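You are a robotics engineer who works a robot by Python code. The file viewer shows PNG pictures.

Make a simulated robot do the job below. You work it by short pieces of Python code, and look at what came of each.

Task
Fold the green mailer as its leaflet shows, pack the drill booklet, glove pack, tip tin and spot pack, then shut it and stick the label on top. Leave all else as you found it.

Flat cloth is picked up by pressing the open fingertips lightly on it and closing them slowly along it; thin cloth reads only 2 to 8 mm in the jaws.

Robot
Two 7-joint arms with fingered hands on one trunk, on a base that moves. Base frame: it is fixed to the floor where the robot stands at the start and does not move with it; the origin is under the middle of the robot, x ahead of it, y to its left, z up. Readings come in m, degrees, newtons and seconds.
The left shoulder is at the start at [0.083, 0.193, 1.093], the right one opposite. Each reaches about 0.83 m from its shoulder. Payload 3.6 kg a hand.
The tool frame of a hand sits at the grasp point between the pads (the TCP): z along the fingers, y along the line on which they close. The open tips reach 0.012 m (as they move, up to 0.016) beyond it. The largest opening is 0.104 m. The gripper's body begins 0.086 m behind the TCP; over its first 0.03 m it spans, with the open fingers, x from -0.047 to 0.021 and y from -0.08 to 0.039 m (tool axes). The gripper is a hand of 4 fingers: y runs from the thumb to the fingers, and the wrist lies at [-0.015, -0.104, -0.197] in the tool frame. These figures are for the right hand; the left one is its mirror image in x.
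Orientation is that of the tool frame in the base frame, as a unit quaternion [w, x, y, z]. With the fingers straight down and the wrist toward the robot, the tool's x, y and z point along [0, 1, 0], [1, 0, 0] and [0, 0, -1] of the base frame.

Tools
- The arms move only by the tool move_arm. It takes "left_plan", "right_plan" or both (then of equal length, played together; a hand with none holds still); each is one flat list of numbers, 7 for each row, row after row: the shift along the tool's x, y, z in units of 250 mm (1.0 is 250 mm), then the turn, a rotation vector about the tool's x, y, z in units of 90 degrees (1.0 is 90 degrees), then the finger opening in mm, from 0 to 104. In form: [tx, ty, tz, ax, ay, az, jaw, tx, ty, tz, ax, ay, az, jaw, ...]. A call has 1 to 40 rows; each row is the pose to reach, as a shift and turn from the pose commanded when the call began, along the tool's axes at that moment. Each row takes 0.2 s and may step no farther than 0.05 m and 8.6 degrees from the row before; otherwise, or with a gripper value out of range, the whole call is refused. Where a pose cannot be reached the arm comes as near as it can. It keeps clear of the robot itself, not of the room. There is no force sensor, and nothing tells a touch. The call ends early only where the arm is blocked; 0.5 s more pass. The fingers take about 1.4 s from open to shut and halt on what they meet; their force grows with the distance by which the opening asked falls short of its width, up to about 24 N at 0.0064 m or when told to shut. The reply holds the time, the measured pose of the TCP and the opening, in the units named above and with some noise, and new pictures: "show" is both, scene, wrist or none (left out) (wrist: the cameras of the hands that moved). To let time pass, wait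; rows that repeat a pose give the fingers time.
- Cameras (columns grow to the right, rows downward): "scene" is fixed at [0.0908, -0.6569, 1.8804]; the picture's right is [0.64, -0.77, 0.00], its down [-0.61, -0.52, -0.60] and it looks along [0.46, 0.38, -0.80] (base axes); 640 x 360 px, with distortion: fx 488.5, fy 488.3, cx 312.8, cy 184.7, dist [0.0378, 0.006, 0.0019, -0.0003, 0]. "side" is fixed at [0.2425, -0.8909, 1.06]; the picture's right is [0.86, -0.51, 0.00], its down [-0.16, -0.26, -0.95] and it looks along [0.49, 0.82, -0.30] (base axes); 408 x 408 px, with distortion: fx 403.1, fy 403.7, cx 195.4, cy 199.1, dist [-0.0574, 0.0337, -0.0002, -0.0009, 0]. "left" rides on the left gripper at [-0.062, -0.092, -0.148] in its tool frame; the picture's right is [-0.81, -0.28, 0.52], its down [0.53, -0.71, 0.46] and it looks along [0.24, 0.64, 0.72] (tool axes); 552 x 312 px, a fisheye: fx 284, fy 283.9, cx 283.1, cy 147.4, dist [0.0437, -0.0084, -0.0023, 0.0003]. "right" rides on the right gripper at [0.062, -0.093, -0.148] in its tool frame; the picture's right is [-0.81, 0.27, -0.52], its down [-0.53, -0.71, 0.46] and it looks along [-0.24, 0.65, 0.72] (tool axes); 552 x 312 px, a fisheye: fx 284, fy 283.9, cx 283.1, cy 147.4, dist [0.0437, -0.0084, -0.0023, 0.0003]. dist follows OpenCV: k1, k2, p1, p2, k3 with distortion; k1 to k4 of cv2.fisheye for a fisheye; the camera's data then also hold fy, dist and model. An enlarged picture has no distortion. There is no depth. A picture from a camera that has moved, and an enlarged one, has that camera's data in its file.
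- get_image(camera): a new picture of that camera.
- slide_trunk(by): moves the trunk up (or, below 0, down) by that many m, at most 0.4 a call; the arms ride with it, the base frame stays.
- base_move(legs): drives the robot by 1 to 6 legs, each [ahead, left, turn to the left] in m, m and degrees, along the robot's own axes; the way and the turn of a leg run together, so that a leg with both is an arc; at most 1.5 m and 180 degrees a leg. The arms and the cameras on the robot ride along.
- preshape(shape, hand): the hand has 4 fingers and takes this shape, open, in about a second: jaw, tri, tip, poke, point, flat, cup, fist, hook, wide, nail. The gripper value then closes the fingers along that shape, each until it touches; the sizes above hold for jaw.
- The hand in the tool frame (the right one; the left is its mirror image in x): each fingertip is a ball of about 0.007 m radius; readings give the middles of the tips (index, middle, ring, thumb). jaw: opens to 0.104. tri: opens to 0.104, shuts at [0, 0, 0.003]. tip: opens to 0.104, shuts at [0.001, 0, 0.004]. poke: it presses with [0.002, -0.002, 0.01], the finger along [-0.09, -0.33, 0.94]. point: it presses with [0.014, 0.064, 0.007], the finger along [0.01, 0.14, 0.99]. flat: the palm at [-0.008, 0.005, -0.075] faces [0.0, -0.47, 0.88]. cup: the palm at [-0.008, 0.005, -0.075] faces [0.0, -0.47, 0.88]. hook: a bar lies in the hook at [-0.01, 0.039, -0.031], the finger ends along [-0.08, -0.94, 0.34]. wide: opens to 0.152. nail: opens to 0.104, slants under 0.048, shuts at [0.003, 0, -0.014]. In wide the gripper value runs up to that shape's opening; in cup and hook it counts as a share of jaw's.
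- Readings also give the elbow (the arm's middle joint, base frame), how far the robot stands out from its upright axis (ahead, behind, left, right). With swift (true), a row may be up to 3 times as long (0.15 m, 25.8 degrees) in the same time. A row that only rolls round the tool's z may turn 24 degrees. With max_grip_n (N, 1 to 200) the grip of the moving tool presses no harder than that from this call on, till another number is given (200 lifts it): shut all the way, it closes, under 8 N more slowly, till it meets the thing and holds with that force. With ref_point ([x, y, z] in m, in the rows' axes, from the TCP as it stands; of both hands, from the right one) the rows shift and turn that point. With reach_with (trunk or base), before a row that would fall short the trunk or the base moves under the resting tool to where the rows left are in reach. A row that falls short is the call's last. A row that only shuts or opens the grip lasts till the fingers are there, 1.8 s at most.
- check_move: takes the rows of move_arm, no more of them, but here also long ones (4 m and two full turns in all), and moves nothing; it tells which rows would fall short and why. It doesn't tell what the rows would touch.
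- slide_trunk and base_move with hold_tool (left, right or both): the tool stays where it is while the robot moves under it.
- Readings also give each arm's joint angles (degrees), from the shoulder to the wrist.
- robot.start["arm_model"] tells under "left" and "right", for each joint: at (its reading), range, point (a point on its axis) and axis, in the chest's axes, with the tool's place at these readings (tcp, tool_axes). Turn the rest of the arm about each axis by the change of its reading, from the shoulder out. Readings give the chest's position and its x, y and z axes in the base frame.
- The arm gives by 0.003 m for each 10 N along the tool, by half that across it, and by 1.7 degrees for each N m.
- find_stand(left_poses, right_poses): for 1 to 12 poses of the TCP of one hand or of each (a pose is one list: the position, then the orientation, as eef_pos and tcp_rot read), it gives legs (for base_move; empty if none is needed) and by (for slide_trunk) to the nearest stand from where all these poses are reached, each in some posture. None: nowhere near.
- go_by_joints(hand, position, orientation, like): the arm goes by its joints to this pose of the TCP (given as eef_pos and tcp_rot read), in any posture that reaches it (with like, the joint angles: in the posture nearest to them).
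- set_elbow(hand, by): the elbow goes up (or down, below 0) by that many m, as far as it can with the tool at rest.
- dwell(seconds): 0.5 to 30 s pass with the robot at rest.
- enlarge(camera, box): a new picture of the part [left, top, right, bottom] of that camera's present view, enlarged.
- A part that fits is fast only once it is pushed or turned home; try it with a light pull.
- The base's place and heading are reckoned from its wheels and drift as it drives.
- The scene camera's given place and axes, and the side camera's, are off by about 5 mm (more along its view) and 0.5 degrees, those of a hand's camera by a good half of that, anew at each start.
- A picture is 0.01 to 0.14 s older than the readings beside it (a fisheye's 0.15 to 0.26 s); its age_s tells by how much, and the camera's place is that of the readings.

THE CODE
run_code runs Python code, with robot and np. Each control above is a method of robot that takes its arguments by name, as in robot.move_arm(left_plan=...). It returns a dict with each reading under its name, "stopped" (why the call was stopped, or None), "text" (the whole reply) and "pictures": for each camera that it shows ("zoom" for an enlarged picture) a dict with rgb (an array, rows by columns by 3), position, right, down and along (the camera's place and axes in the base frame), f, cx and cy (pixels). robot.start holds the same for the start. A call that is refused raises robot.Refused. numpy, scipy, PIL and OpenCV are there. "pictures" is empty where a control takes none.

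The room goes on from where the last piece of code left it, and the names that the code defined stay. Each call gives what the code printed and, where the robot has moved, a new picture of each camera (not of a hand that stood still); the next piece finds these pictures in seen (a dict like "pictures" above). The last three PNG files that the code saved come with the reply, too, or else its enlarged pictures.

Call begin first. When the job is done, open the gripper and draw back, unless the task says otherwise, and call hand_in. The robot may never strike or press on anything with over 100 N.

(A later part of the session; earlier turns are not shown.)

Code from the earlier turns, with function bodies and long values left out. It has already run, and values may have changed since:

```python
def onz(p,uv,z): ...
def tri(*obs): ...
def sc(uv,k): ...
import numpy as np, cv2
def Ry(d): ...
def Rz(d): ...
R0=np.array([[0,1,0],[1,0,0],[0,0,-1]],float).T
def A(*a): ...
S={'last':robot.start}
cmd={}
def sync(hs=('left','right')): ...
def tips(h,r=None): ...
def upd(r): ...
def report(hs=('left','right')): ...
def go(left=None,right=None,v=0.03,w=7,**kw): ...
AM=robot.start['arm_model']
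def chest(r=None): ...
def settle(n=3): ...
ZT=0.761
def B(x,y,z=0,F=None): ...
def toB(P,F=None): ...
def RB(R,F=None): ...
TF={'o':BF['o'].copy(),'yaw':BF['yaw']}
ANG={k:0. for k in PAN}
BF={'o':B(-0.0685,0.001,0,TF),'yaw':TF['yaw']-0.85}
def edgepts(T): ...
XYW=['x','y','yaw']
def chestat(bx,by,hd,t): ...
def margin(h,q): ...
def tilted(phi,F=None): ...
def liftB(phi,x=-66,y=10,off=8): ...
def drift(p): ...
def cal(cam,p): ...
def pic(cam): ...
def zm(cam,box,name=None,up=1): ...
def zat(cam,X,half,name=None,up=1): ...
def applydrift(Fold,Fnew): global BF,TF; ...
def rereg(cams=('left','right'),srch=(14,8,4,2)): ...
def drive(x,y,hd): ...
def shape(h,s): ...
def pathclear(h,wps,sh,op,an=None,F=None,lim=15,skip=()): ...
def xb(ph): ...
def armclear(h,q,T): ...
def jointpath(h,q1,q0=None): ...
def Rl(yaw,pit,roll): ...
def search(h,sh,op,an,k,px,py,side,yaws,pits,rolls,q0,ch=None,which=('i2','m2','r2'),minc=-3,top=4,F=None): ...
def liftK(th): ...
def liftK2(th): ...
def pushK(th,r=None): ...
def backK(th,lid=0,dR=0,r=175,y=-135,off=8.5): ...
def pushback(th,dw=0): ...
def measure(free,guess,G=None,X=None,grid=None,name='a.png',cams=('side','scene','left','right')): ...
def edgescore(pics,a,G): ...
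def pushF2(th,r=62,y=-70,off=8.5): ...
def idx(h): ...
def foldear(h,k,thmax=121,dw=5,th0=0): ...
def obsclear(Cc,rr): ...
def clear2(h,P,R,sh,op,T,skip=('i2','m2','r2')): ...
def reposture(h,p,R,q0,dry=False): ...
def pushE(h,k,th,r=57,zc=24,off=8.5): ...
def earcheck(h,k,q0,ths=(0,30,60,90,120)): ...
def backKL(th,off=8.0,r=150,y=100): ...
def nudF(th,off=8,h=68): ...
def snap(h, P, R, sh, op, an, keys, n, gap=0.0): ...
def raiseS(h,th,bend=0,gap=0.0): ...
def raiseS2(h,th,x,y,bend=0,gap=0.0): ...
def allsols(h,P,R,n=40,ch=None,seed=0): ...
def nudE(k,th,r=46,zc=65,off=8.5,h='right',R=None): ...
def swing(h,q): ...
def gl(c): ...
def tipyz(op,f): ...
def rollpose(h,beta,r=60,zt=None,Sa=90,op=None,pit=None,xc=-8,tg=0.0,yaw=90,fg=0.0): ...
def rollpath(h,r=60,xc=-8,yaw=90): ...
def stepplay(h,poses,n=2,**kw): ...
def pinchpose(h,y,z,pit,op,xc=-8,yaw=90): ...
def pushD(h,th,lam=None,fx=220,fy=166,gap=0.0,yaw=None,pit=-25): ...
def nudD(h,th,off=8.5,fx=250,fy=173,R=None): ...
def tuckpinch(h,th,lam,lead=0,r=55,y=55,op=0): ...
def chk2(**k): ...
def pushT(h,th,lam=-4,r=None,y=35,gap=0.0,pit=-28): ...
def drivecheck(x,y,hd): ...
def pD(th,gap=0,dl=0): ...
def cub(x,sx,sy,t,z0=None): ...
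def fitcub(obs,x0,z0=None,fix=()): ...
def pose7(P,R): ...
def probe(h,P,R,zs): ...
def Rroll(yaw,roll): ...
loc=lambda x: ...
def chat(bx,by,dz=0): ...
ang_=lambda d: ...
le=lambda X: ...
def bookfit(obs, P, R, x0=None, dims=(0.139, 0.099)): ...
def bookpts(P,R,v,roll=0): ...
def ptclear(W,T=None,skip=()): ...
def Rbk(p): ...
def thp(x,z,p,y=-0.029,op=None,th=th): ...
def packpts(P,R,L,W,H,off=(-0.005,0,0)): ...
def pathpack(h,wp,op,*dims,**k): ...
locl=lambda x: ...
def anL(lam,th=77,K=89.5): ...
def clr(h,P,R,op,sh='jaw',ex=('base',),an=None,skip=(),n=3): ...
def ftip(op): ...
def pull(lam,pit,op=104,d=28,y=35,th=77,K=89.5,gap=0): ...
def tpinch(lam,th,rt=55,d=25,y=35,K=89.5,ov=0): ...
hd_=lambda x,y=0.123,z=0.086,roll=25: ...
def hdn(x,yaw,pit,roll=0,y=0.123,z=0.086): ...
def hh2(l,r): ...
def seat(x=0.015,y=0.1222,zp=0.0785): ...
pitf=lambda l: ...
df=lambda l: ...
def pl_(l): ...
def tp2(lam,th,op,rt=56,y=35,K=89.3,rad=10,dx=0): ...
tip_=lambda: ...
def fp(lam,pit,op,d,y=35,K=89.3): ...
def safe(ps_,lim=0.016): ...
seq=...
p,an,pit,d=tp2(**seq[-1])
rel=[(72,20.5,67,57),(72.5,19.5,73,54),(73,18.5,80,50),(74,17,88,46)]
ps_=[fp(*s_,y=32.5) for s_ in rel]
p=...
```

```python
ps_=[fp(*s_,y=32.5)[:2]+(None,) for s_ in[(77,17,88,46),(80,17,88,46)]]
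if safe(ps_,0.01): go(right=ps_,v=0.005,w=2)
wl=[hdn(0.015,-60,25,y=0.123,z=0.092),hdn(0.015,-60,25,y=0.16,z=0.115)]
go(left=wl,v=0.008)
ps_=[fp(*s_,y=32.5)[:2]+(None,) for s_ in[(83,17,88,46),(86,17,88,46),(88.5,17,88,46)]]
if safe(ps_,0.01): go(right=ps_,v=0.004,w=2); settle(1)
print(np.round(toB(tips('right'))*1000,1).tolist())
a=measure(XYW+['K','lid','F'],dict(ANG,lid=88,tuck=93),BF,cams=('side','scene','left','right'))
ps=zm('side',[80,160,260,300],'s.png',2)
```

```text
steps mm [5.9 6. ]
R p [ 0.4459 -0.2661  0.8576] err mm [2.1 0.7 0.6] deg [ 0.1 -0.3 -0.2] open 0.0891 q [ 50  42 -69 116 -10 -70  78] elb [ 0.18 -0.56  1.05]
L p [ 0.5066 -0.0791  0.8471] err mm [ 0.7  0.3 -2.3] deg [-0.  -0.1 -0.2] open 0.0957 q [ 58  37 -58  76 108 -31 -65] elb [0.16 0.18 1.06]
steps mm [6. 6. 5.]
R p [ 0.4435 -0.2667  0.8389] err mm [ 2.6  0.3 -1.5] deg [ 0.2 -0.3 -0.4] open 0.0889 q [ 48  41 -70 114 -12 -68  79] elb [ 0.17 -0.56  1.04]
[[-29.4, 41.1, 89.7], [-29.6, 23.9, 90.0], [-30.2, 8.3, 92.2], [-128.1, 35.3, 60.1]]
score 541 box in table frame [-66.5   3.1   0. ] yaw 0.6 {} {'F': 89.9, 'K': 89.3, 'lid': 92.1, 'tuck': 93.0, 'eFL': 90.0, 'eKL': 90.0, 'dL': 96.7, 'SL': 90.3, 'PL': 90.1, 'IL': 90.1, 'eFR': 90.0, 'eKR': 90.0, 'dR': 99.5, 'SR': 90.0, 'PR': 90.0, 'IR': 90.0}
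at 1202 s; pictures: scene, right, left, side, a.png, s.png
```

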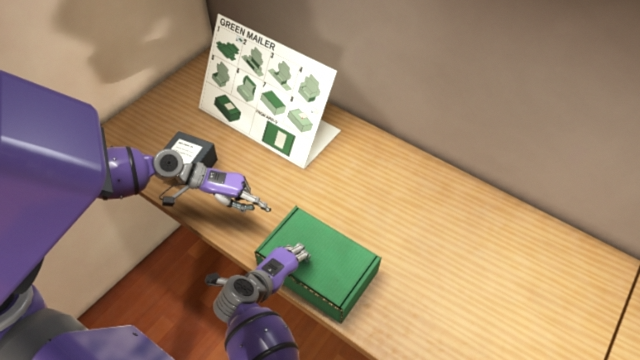

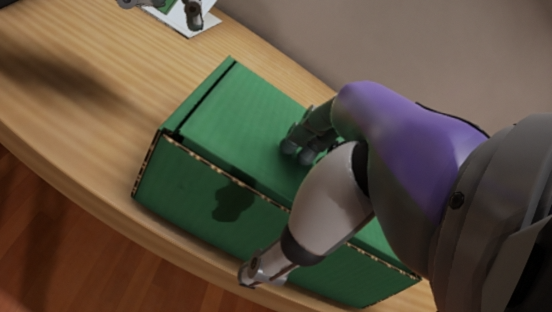

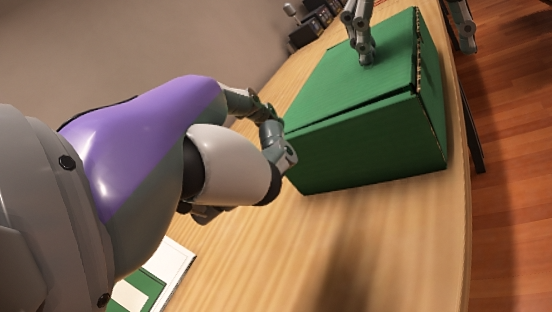

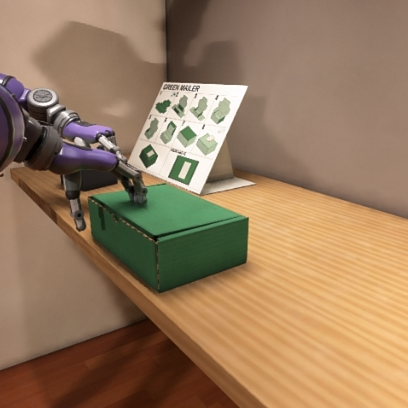

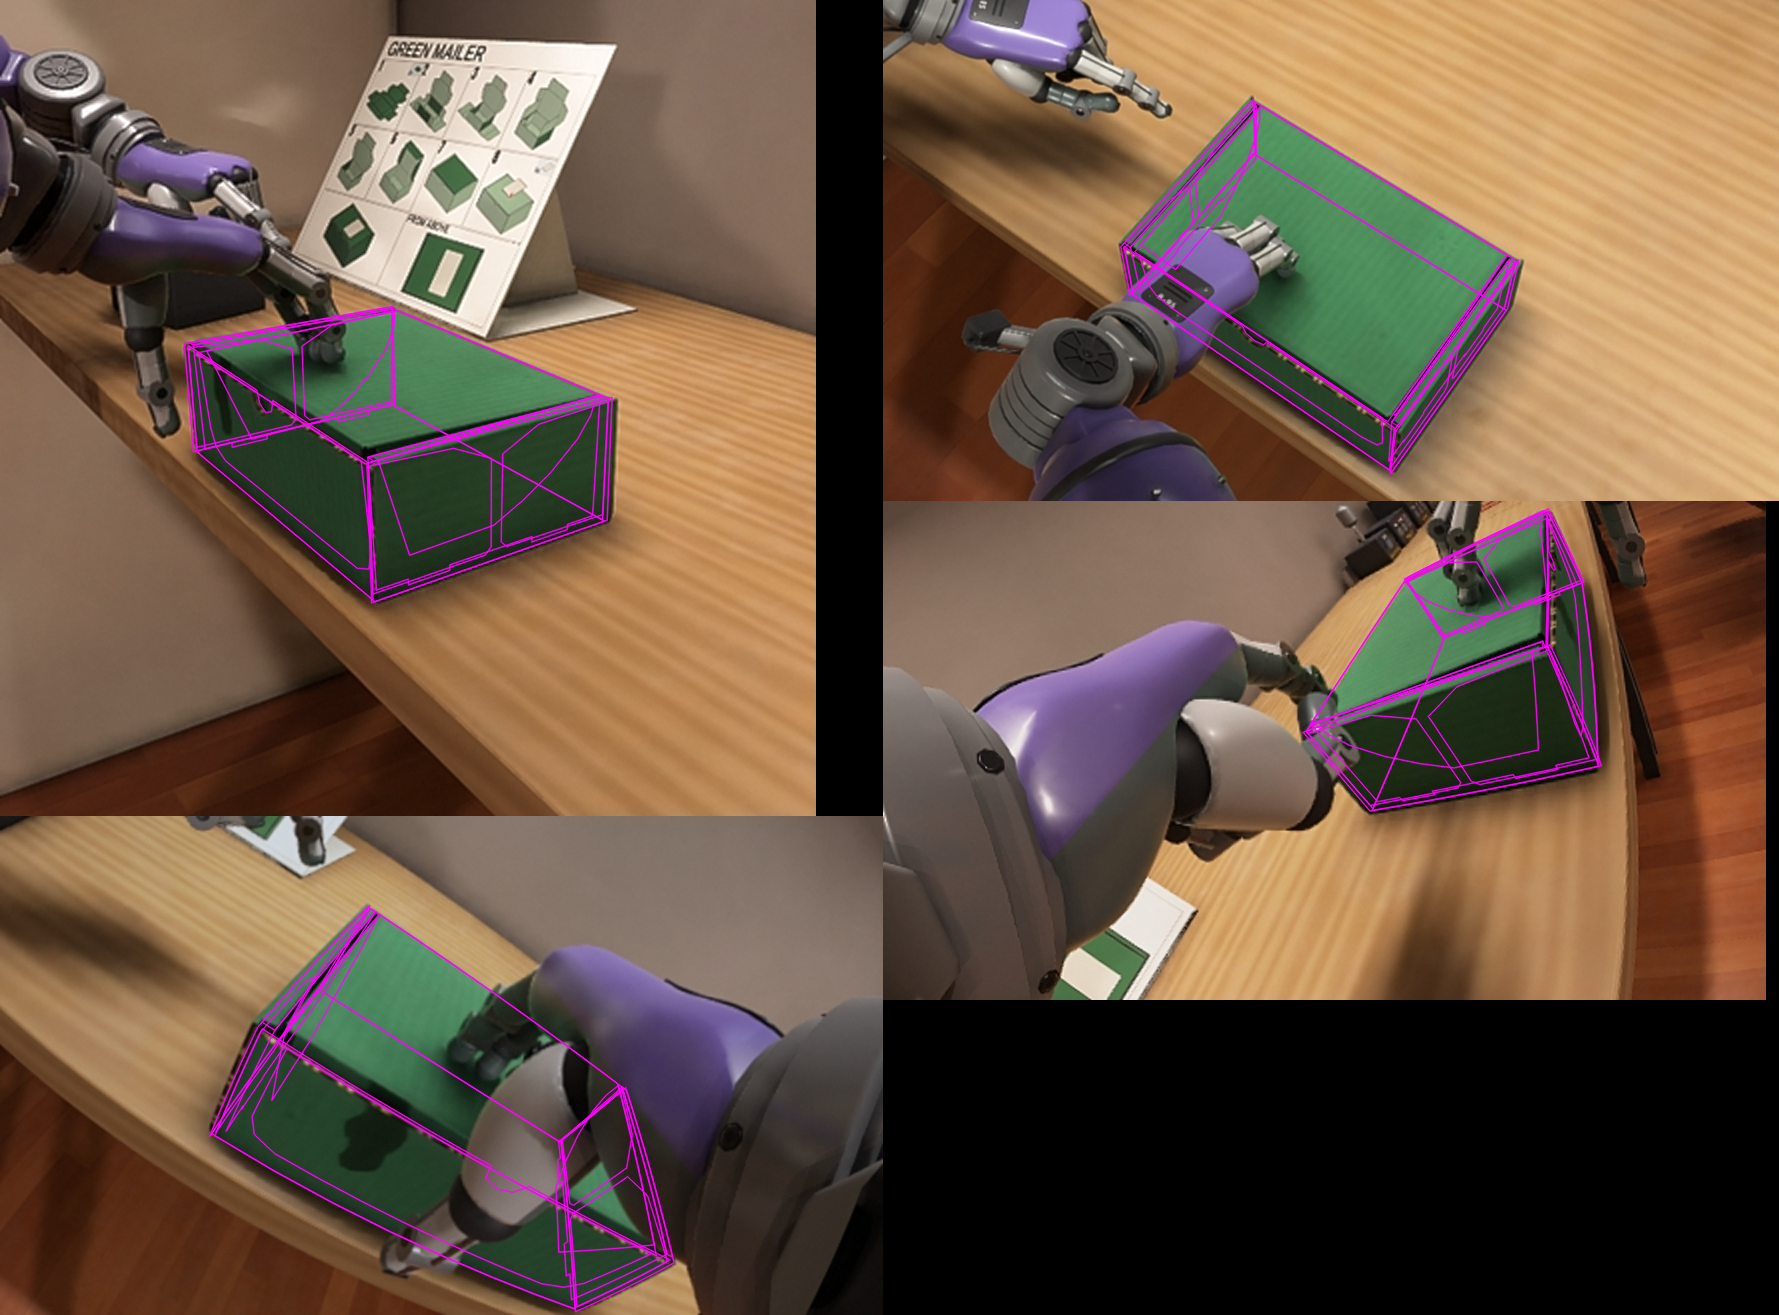

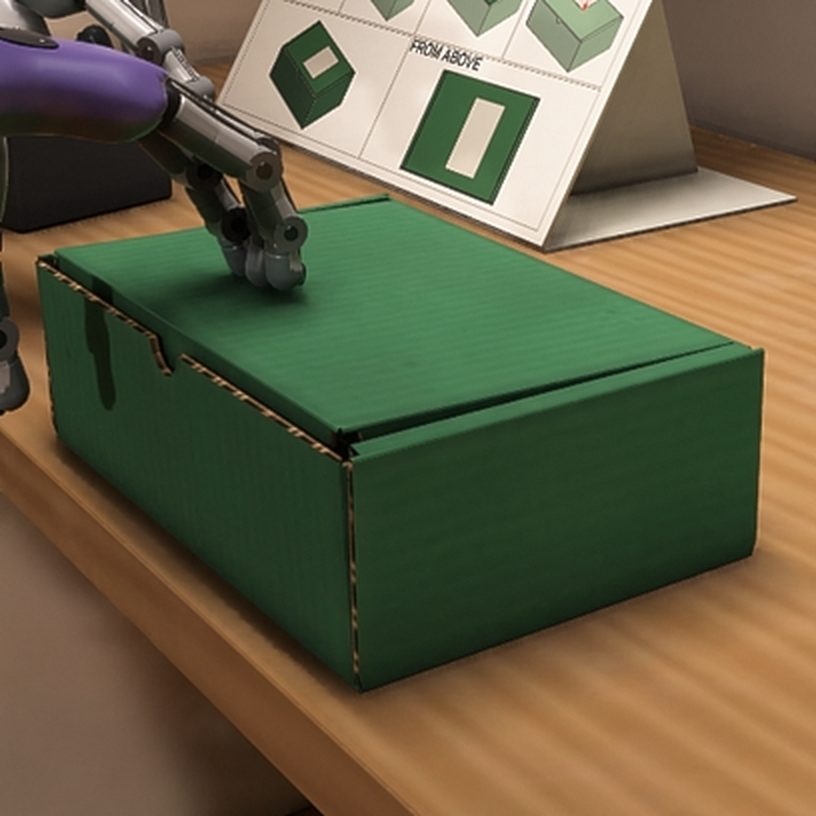

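```python
ANG.update(lid=88.5)
ps_=[fp(*s_,y=32.5)[:2]+(None,) for s_ in[(90,17,88,46),(91.7,17,88,46)]]
if safe(ps_,0.01): go(right=ps_,v=0.003,w=2); settle(1)
print(np.round(toB(tips('right'))*1000,1).tolist())
ps=zm('side',[80,160,260,300],'s.png',2); pl=zm('left',[270,0,470,200],'l.png',2)
```

```text
steps mm [3.  3.4]
R p [ 0.444  -0.2681  0.835 ] err mm [ 3.9 -1.   0.9] deg [ 0.1 -0.2 -0.5] open 0.0889 q [ 48  41 -70 113 -12 -68  80] elb [ 0.17 -0.56  1.04]
[[-29.2, 41.2, 84.5], [-28.4, 24.4, 84.2], [-29.8, 8.4, 87.0], [-127.8, 34.6, 54.6]]
at 1204 s; pictures: scene, right, side, s.png, l.png
```

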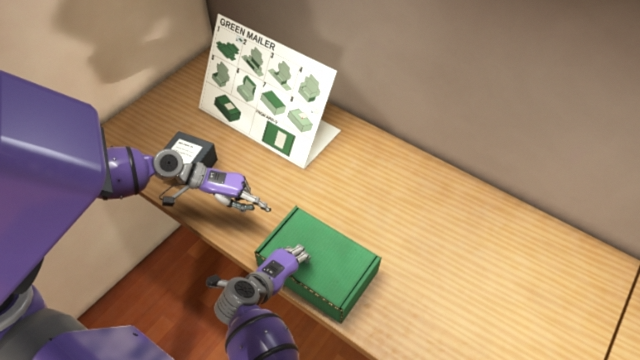

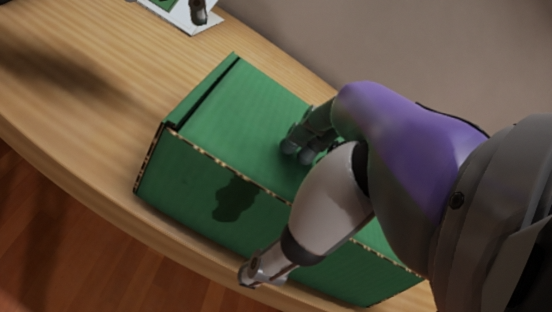

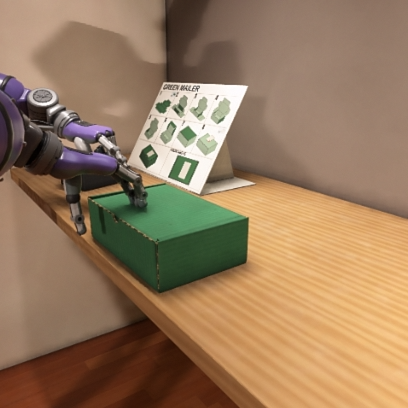

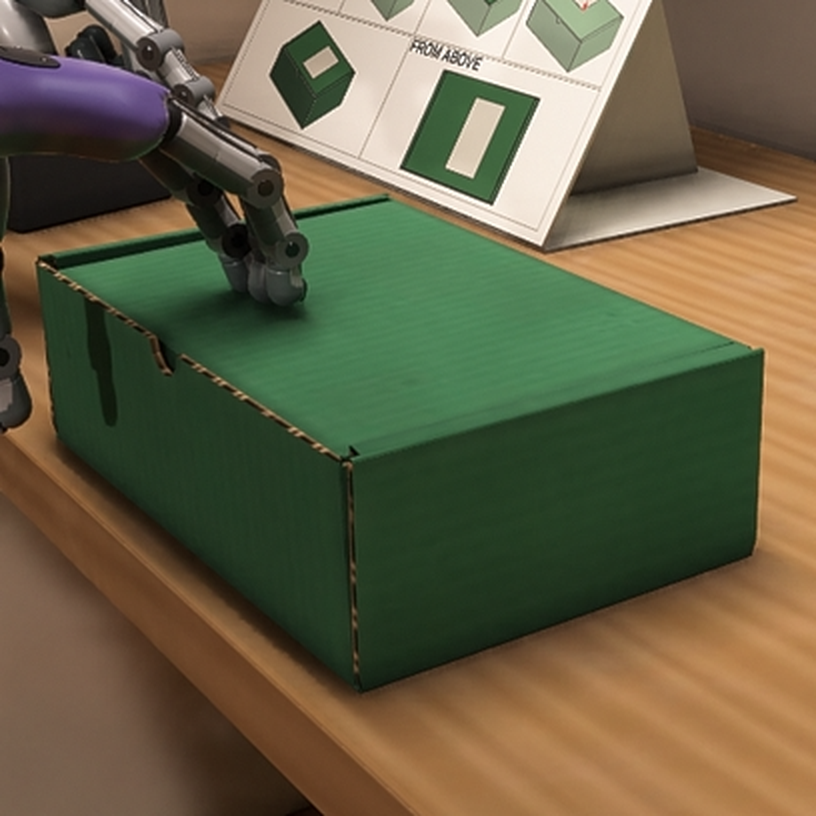

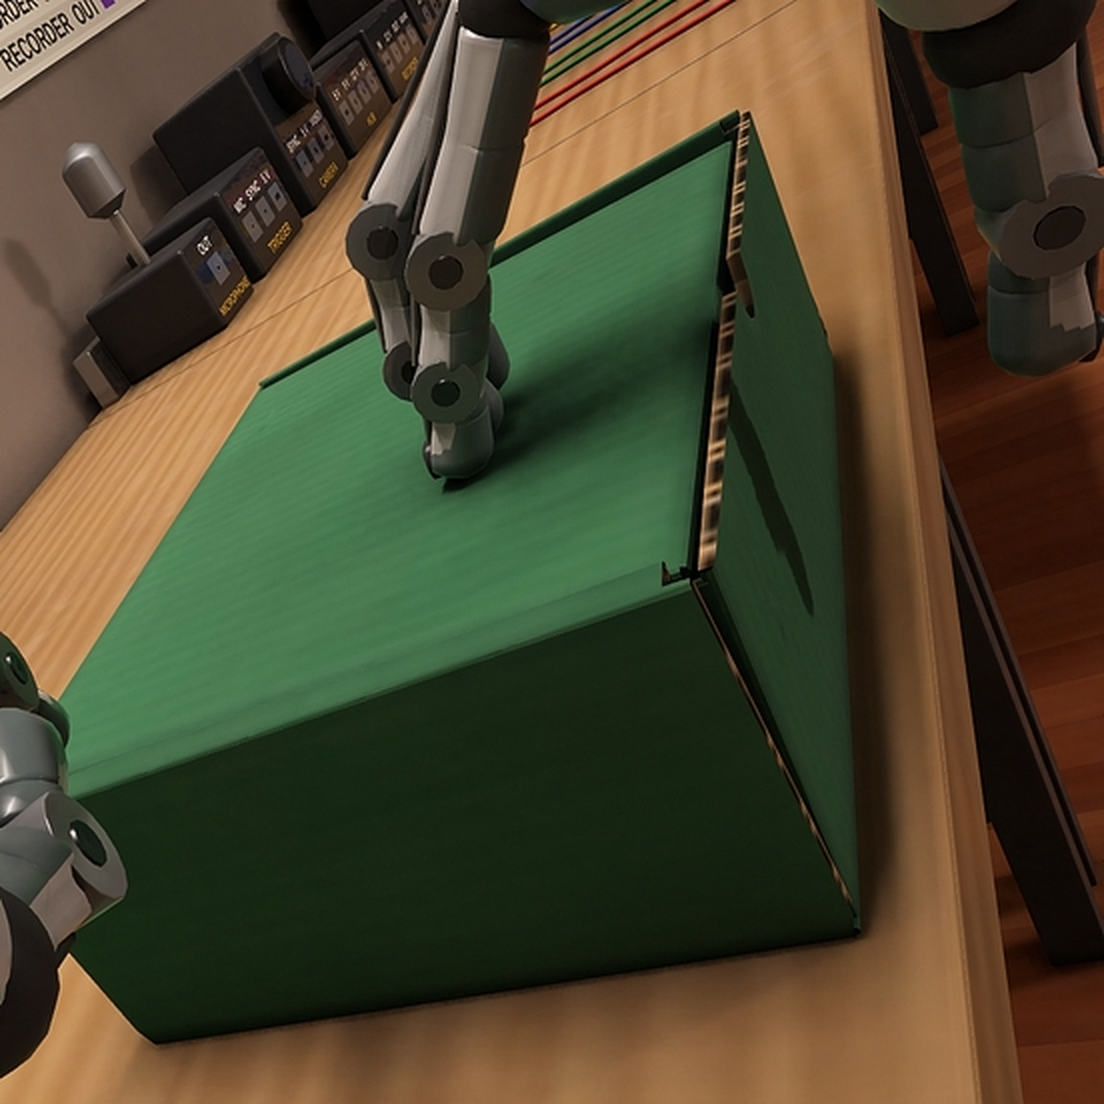

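```python
upd(robot.dwell(seconds=20))
P,R=cmd['right'][:2]; go(right=[(P+A(0,0,0.014),R,None)],v=0.003); upd(robot.dwell(seconds=2))
print(np.round(toB(tips('right'))*1000,1).tolist())
ps=zm('side',[80,160,260,300],'s.png',2); pl=zm('left',[270,0,470,200],'l.png',2)
```

```text
R p [ 0.4408 -0.2684  0.8473] err mm [ 0.7 -1.3 -0.8] deg [ 0.1 -0.3  0.1] open 0.0888 q [ 48  42 -69 115 -11 -69  78] elb [ 0.18 -0.56  1.04]
[[-31.1, 39.9, 98.3], [-31.6, 22.8, 98.0], [-31.6, 7.1, 100.8], [-129.8, 33.2, 68.7]]
at 1228 s; pictures: scene, right, side, s.png, l.png
```

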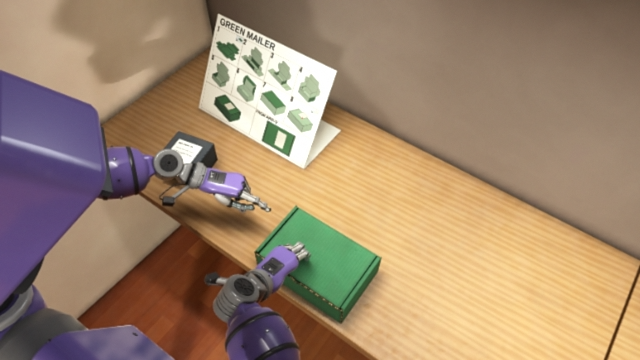

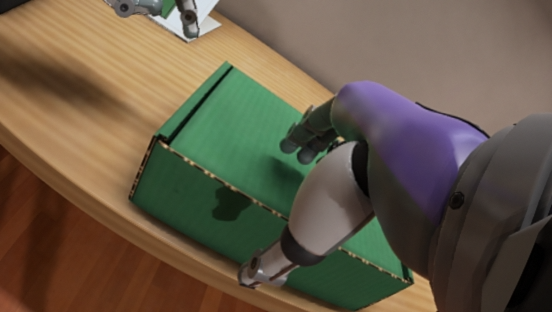

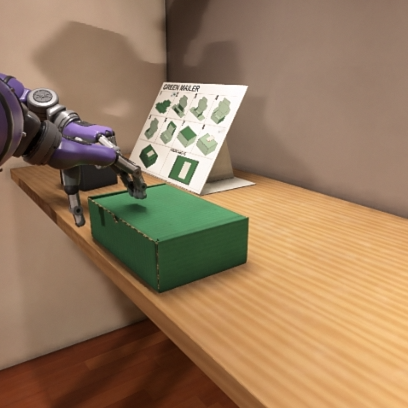

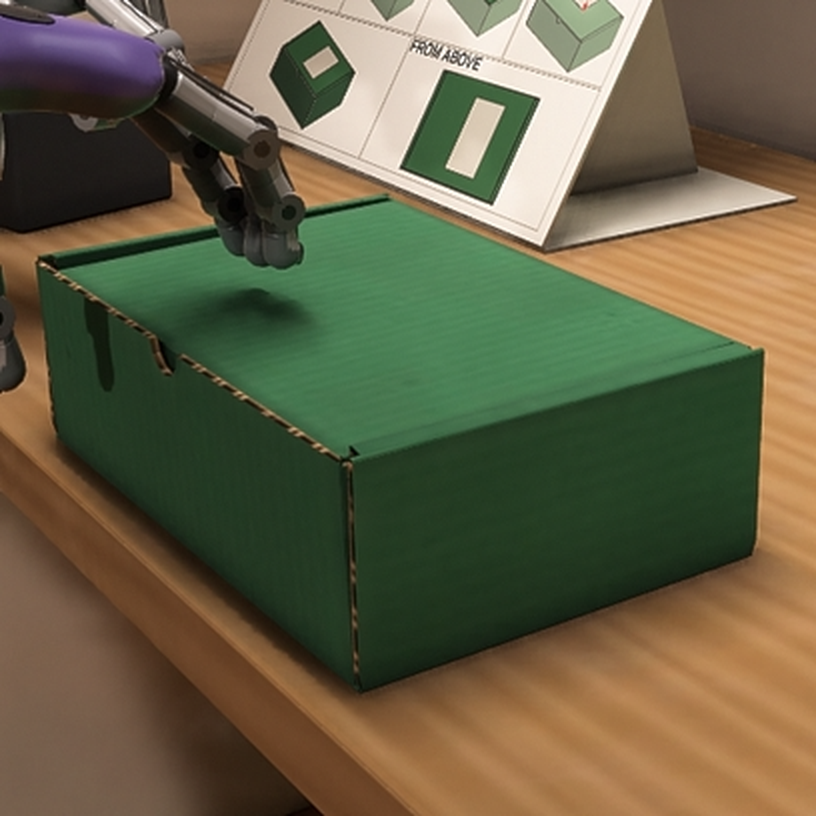

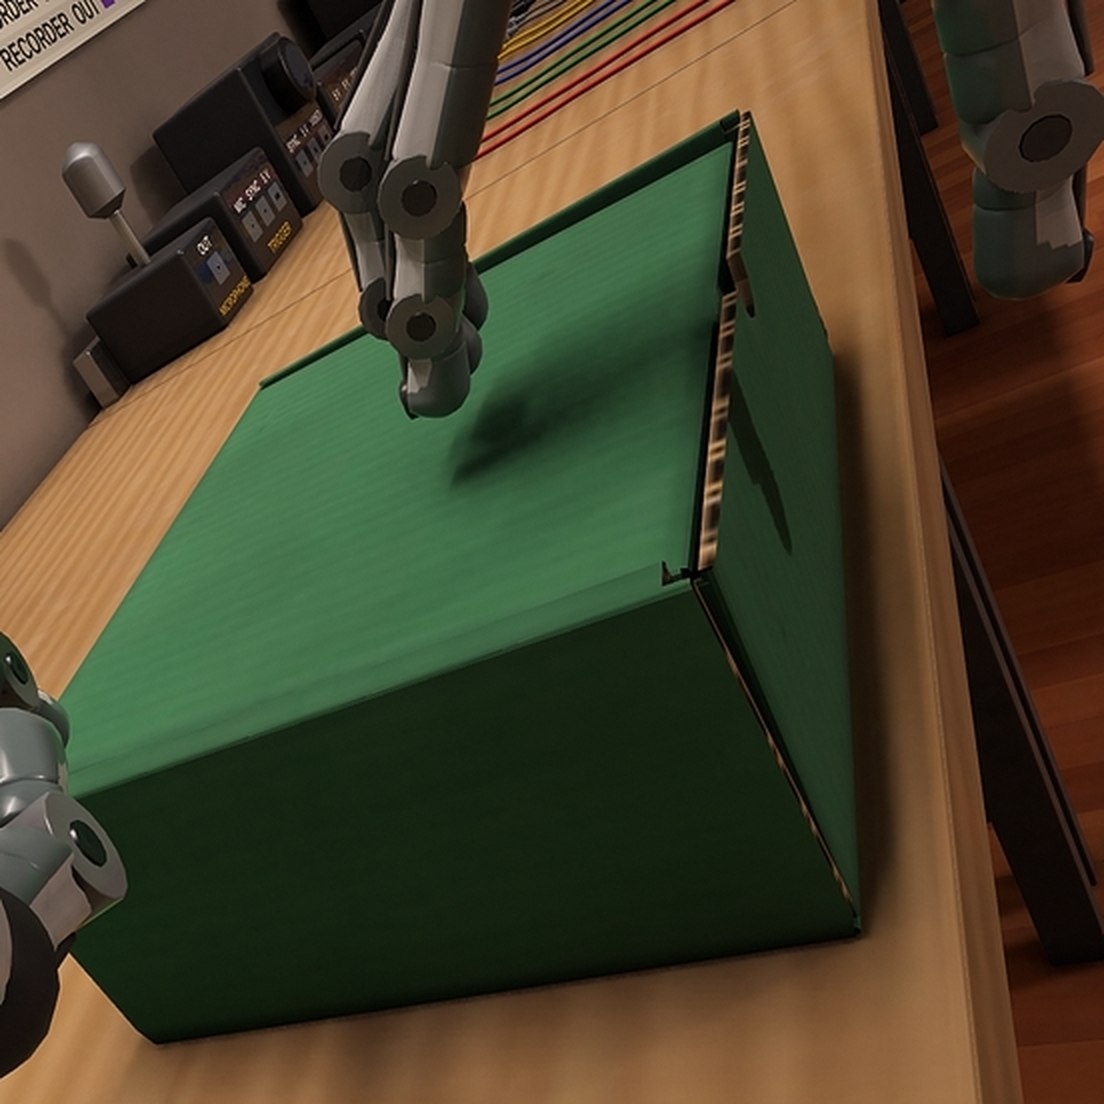

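```python
ANG.update(lid=91.5,tuck=89.5)
wr=[(P+A(0,0,0.07),R,None),(B(-0.05,-0.25,0.17),RB(Ry(-15)@R0),None)]
print(chk2(right=wr)); pathclear('right',wr,'jaw',88); go(right=wr,v=0.025,w=5)
wl=[hdn(0.015,-60,25,y=0.17,z=0.17),(B(-0.15,0.33,0.2),RB(Rz(-10)@Ry(-15)@R0),None)]
print(chk2(left=wl)); cs=pathclear('left',wl,'point',0)
if min(c[0] for c in cs)>15: go(left=wl,v=0.025,w=5); shape('left','jaw')
pc=zm('scene',[140,120,230,195],'c.png',2); ps=zm('side',[45,135,125,215],'s.png',2)
```

```text
every row is in reach /6
right min clearance (26.2, 'lid', 'm2') at 0 of 24
R p [ 0.4991 -0.545   0.9298] err mm [ 1.5  3.1 -1.2] deg [ 0.  -0.5 -0.3] open 0.0889 q [ 52  81 -59 107  26 -28  62] elb [ 0.11 -0.69  1.2 ]
every row is in reach /5
left min clearance (53.6, 'PL', 'i2') at 0 of 17
L p [0.3474 0.0207 0.9612] err mm [ 0.3 -0.2  0.2] deg [ 0.1 -0.2  0.1] open 0.0957 q [ 29  66 -38 143  11 -64  61] elb [0.02 0.28 1.12]
at 1237 s; pictures: scene, right, left, side, c.png, s.png
```

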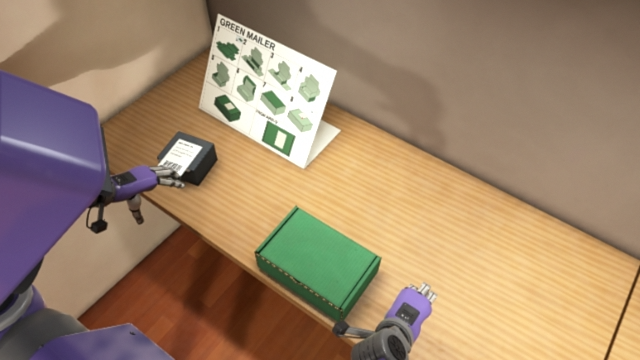

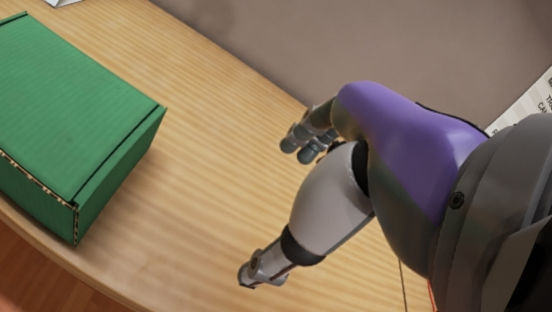

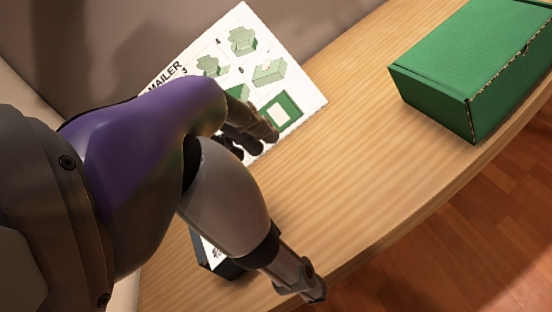

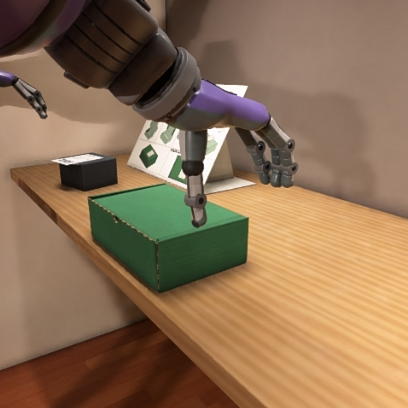

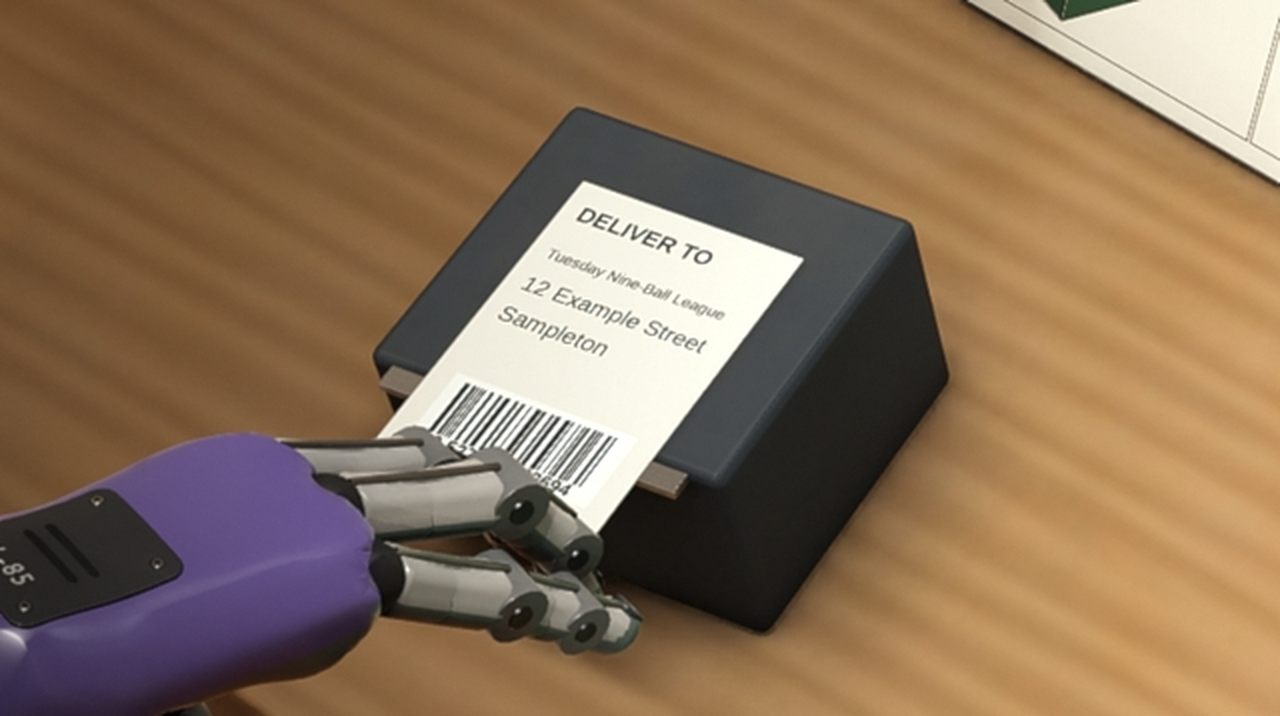

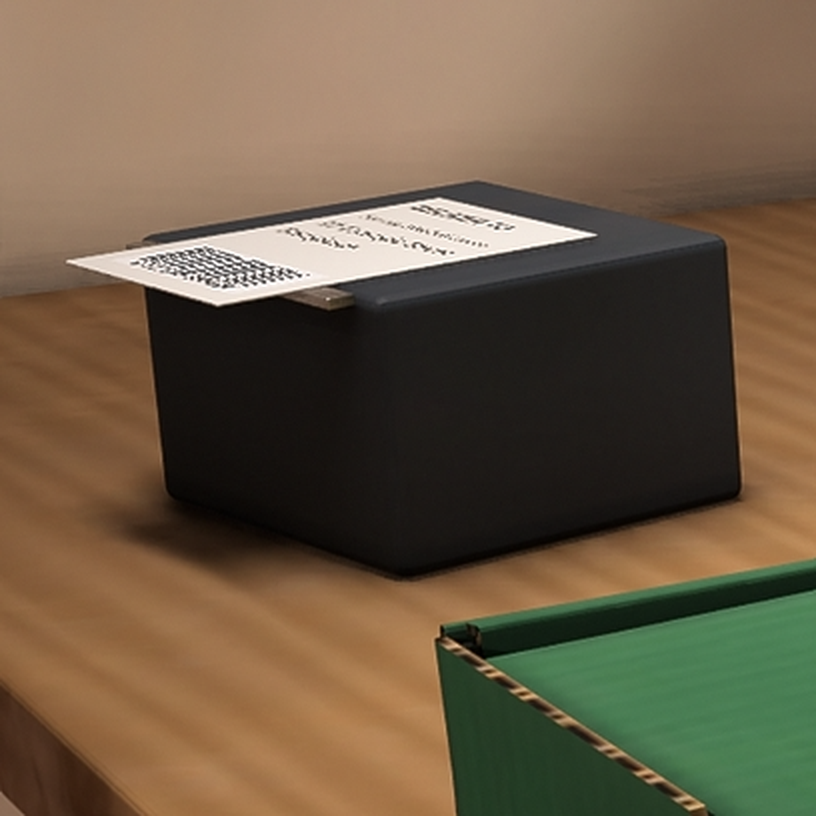

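```python
pL=zm('scene',[255,118,301,160],'c.png',2); pL2=zm('side',[163,150,205,192],'s.png',2)
pl=zm('left',[245,80,315,150],'l.png',2)
```

```text
at 1240 s; pictures: c.png, s.png, l.png
```

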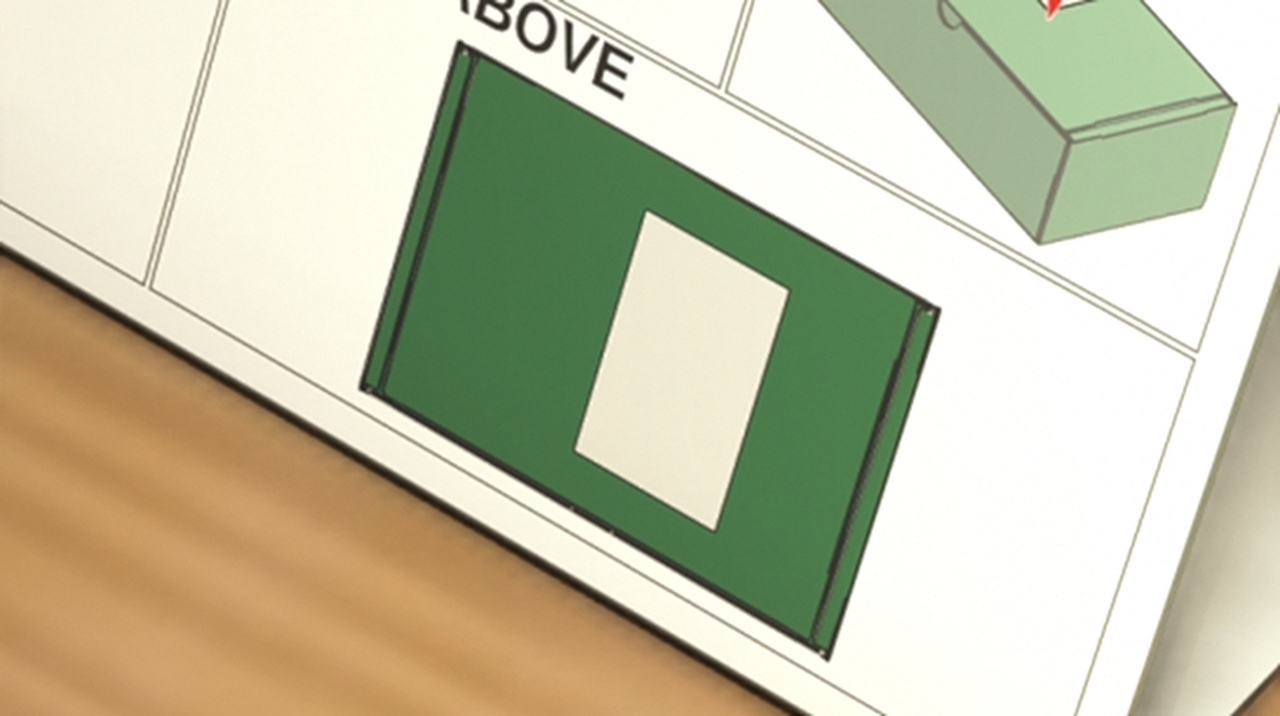

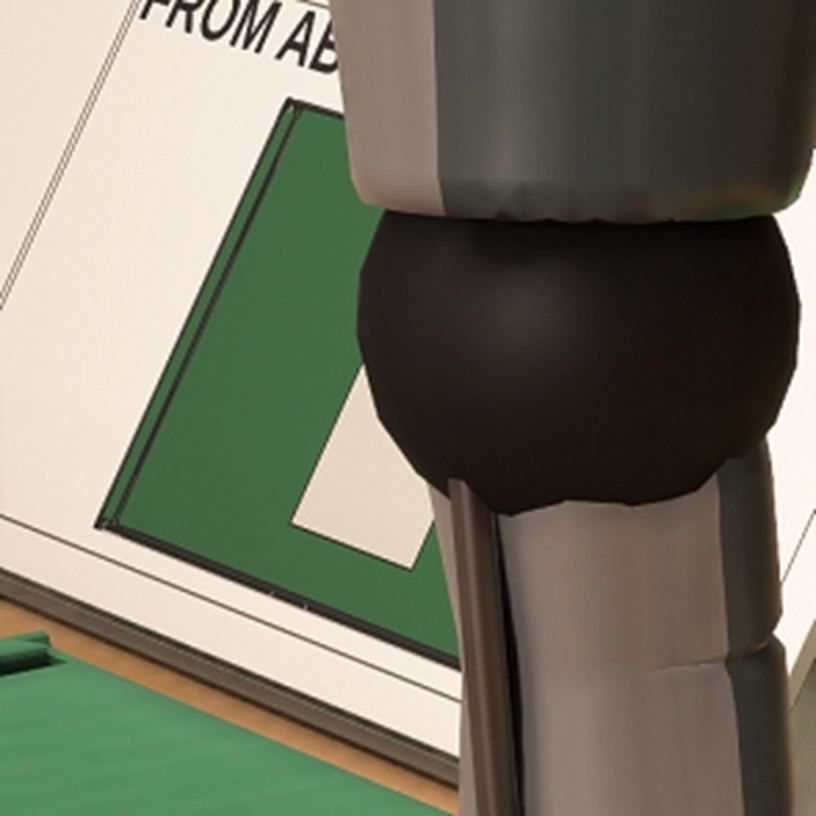

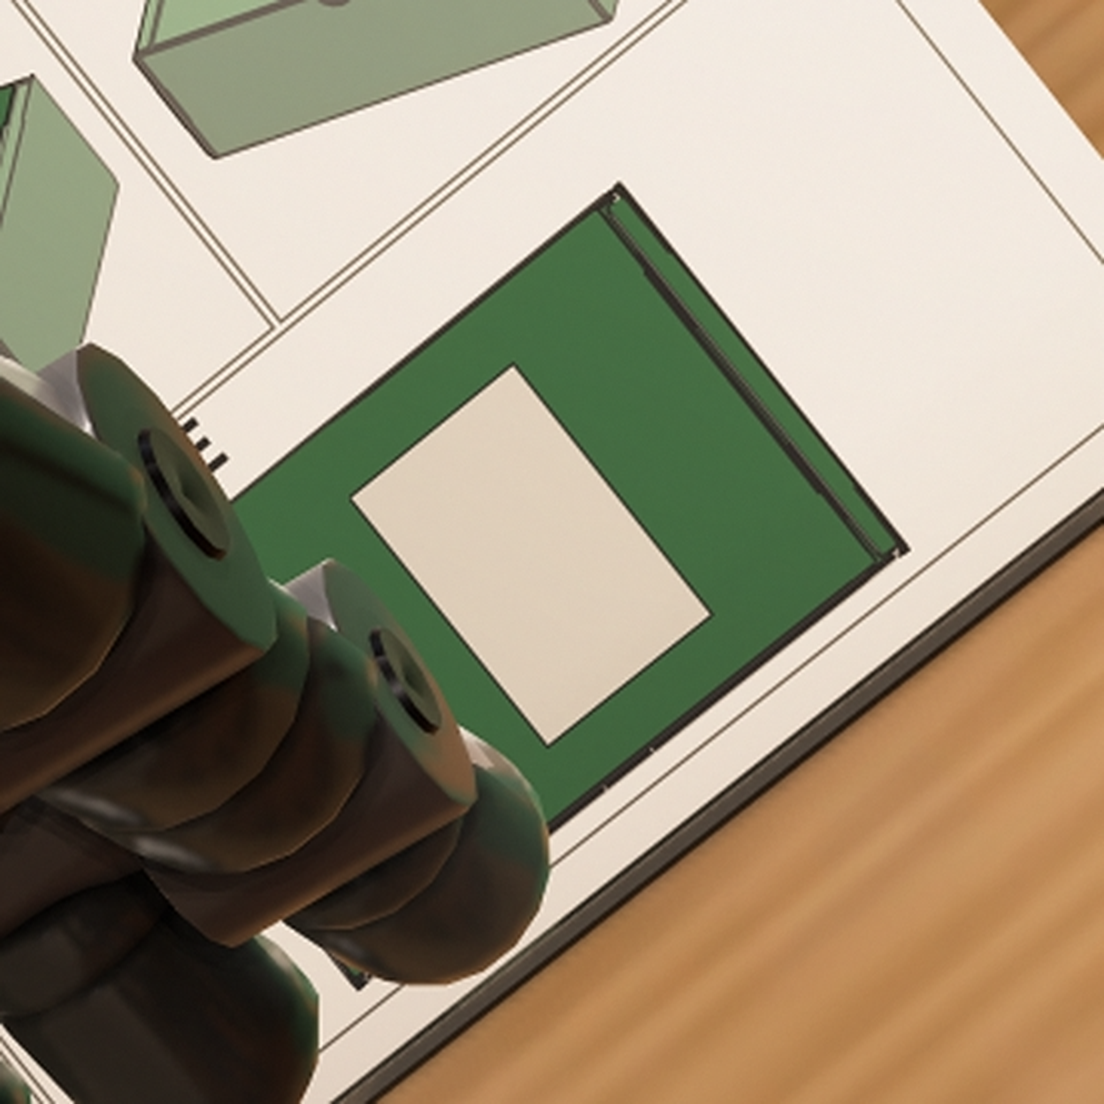

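```python
src=np.float32([(459,41),(941,309),(829,661),(360,388)]); dst=np.float32([(82,125.5),(82,-125.5),(-82,-125.5),(-82,125.5)])
Hh=cv2.getPerspectiveTransform(src,dst); Lc=cv2.perspectiveTransform(np.float32([[(646,210),(790,290),(716,532),(574,451),(573,510),(612,532)]]),Hh)[0]; print(np.round(Lc,1),Lc[:4].mean(0))
# real label from the two earlier zooms (scene pc, side ps)
c_={'FL':((584,181),(443,197)),'FR':((804,259),(598,235))}
for k,(a_,b_) in c_.items():
    X,e=tri((pc,sc([a_],2)),(ps,sc([b_],2))); print(k,np.round(X,4),np.round(toB(X,TF)*1000,1),e)
for z in(0.070,):
    print(np.round(toB(onz(ps,sc([(65,263),(219,306)],2),ZT+z),TF)*1000,1))
for k,(a_,b_) in {'barR':((679,489),(330,300)),'barL':((380,381),(127,244))}.items():
    X,e=tri((pc,sc([a_],2)),(ps,sc([b_],2))); print(k,np.round(toB(X,TF)*1000,1),e)
```

```text
[[ 56.3  17.6]
 [ 56.5 -57.3]
 [-56.5 -57.7]
 [-56.9  17.5]
 [-81.2   9.9]
 [-80.9 -10.9]] [ -0.1613 -19.9718]
FL [0.555  0.245  0.8349] [  4.5 538.9  73.9] [0.001, 0.001]
FR [0.5767 0.1721 0.8349] [ 20.5 464.5  73.9] [0.0004, 0.0004]
[[-102.3  529.7   70. ]
 [ -85.1  454.8   70. ]]
barR [-63.3 433.4  72.8] [0.0003, 0.0003]
barL [-85.5 531.   72.8] [0.0003, 0.0003]
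at 1240 s; pictures: none, as the robot has not moved
```

```python
print(np.round(toB(onz(ps,sc([(65,263),(219,306)],2),ZT+0.074),TF)*1000,1))
print(AM['left']['range'],chest(),S['last']['trunk travel left (down, up)'])
def chat2(bx,by,hd,z):
    bow=np.interp(z,[0.9,1.1036,1.147,1.26],[45,33.05,30.3,np.degrees(np.arctan2(-chest()[1][2,0],chest()[1][2,2]))]); c0,C0=chest(); x0,y0,h0=S['last']['robot x, y, heading']
    ax=np.interp(z,[0.9,1.1036,1.147,1.26],[0.1,0.066,0.056,(Rz(-h0)@(c0-A(x0,y0,0)))[0]])
    return (A(bx,by,z)+Rz(hd)@A(ax,0,0),Rz(hd)@Ry(bow))
print(np.round(chat2(*S['last']['robot x, y, heading'],chest()[0][2])[1],3))
Ppk=B(-0.092,0.489,0.074,TF); Rpk=Rz(TF['yaw']+12.3)@Ry(-86)@R0
Ppl=B(-0.04,-0.02,0.13); Rpl=RB(Ry(-60)@R0)
for bx,by,hd,z in[(-0.15,-0.05,5,1.10),(-0.15,-0.15,5,1.10),(-0.15,-0.2,5,1.0),(-0.2,-0.2,5,1.0),(-0.2,-0.1,5,1.05),(-0.1,-0.2,5,1.05)]:
    ch=chat2(bx,by,hd,z)
    for nm,(P_,R_) in{'pick':(Ppk,Rpk),'place':(Ppl,Rpl)}.items():
        so=sorted(allsols('left',P_,R_,14,ch),key=lambda q:-margin('left',q))[:2]; print(bx,by,z,nm,[(np.round(q).astype(int).tolist(),int(margin('left',q))) for q in so])
```

```text
[[-107.3  510.5   74. ]
 [ -90.4  437.    74. ]]
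[[-66.0, 170.0], [-23.0, 147.0], [-147.0, 147.0], [2.0, 144.0], [-164.0, 164.0], [-115.0, 115.0], [-172.0, 172.0]] (array([-0.0082, -0.196 ,  1.2621]), array([[ 0.944 , -0.0849,  0.3189],
       [ 0.0804,  0.9964,  0.0272],
       [-0.3201,  0.    ,  0.9474]])) [-0.481, 0.055]
[[ 0.944 -0.087  0.319]
 [ 0.083  0.996  0.028]
 [-0.32   0.     0.947]]
-0.15 -0.05 1.1 pick [([57, 30, -56, 83, -96, -70, 123], 45), ([91, 33, -111, 83, -62, -101, 129], 14)]
-0.15 -0.05 1.1 place []
-0.15 -0.15 1.1 pick [([60, 42, -59, 80, -92, -71, 136], 36), ([53, 37, -45, 80, -101, -63, 137], 35)]
-0.15 -0.15 1.1 place [([78, -20, -70, 63, -60, -71, 86], 3), ([78, -20, -70, 63, 120, 71, -94], 3)]
-0.15 -0.2 1.0 pick [([49, 42, -21, 99, -96, -44, 128], 44), ([65, 57, -50, 99, -81, -63, 129], 43)]
-0.15 -0.2 1.0 place [([84, -13, -61, 88, -52, -74, 63], 9), ([84, -13, -61, 88, 128, 74, -117], 9)]
-0.2 -0.2 1.0 pick [([69, 48, -46, 87, -86, -55, 131], 41), ([61, 40, -30, 87, -96, -45, 131], 40)]
-0.2 -0.2 1.0 place [([91, -14, -61, 76, -49, -69, 70], 8), ([90, -15, -59, 76, 130, 68, -111], 8)]
-0.2 -0.1 1.05 pick [([60, 29, -40, 83, -100, -54, 126], 46), ([85, 40, -84, 83, 107, 79, -53], 35)]
-0.2 -0.1 1.05 place []
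-0.1 -0.2 1.05 pick [([58, 59, -58, 98, -85, -73, 134], 38), ([40, 48, -28, 98, -98, -57, 134], 37)]
-0.1 -0.2 1.05 place [([70, -12, -64, 93, 119, 74, -115], 11), ([112, -7, -103, 93, -19, -104, 99], 11)]
at 1240 s; pictures: none, as the robot has not moved
```

```python
bx,by,bh=S['last']['robot x, y, heading']; d=Rz(-bh)@A(-0.15-bx,-0.15-by,0)
r=upd(robot.base_move(legs=[[float(d[0]),float(d[1]),0.0]],hold_tool='both')); print(r['stopped'],r['robot x, y, heading']); settle(1); sync(); report(['left','right'])
r=upd(robot.slide_trunk(by=-0.17,hold_tool='both')); print(r['stopped']); settle(1); sync(); report(['left','right']); print(chest()[0],S['last']['stands out'])
```

```text
None [-0.1442, -0.1526, 5.1]
L p [0.3519 0.0214 0.9589] err mm [0. 0. 0.] deg [0. 0. 0.] open 0.0959 q [ 48  43 -44 122  16 -70  47] elb [0.   0.25 1.06]
R p [ 0.5037 -0.5451  0.9301] err mm [0. 0. 0.] deg [0. 0. 0.] open 0.0889 q [ 73  64 -68  72  67 -24  15] elb [ 0.08 -0.6   1.17]
None
L p [0.3505 0.0235 0.9606] err mm [0. 0. 0.] deg [0. 0. 0.] open 0.0959 q [  82   40  -31  136   37 -101   45] elb [0.11 0.25 0.94]
R p [ 0.5035 -0.545   0.9306] err mm [0. 0. 0.] deg [0. 0. 0.] open 0.0889 q [ 95  78 -54  92  72 -48  16] elb [ 0.07 -0.63  1.06]
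[-0.0745 -0.1485  1.0951] [0.674, 0.281, 0.455, 0.567]
at 1249 s; pictures: scene, right, left, side
```

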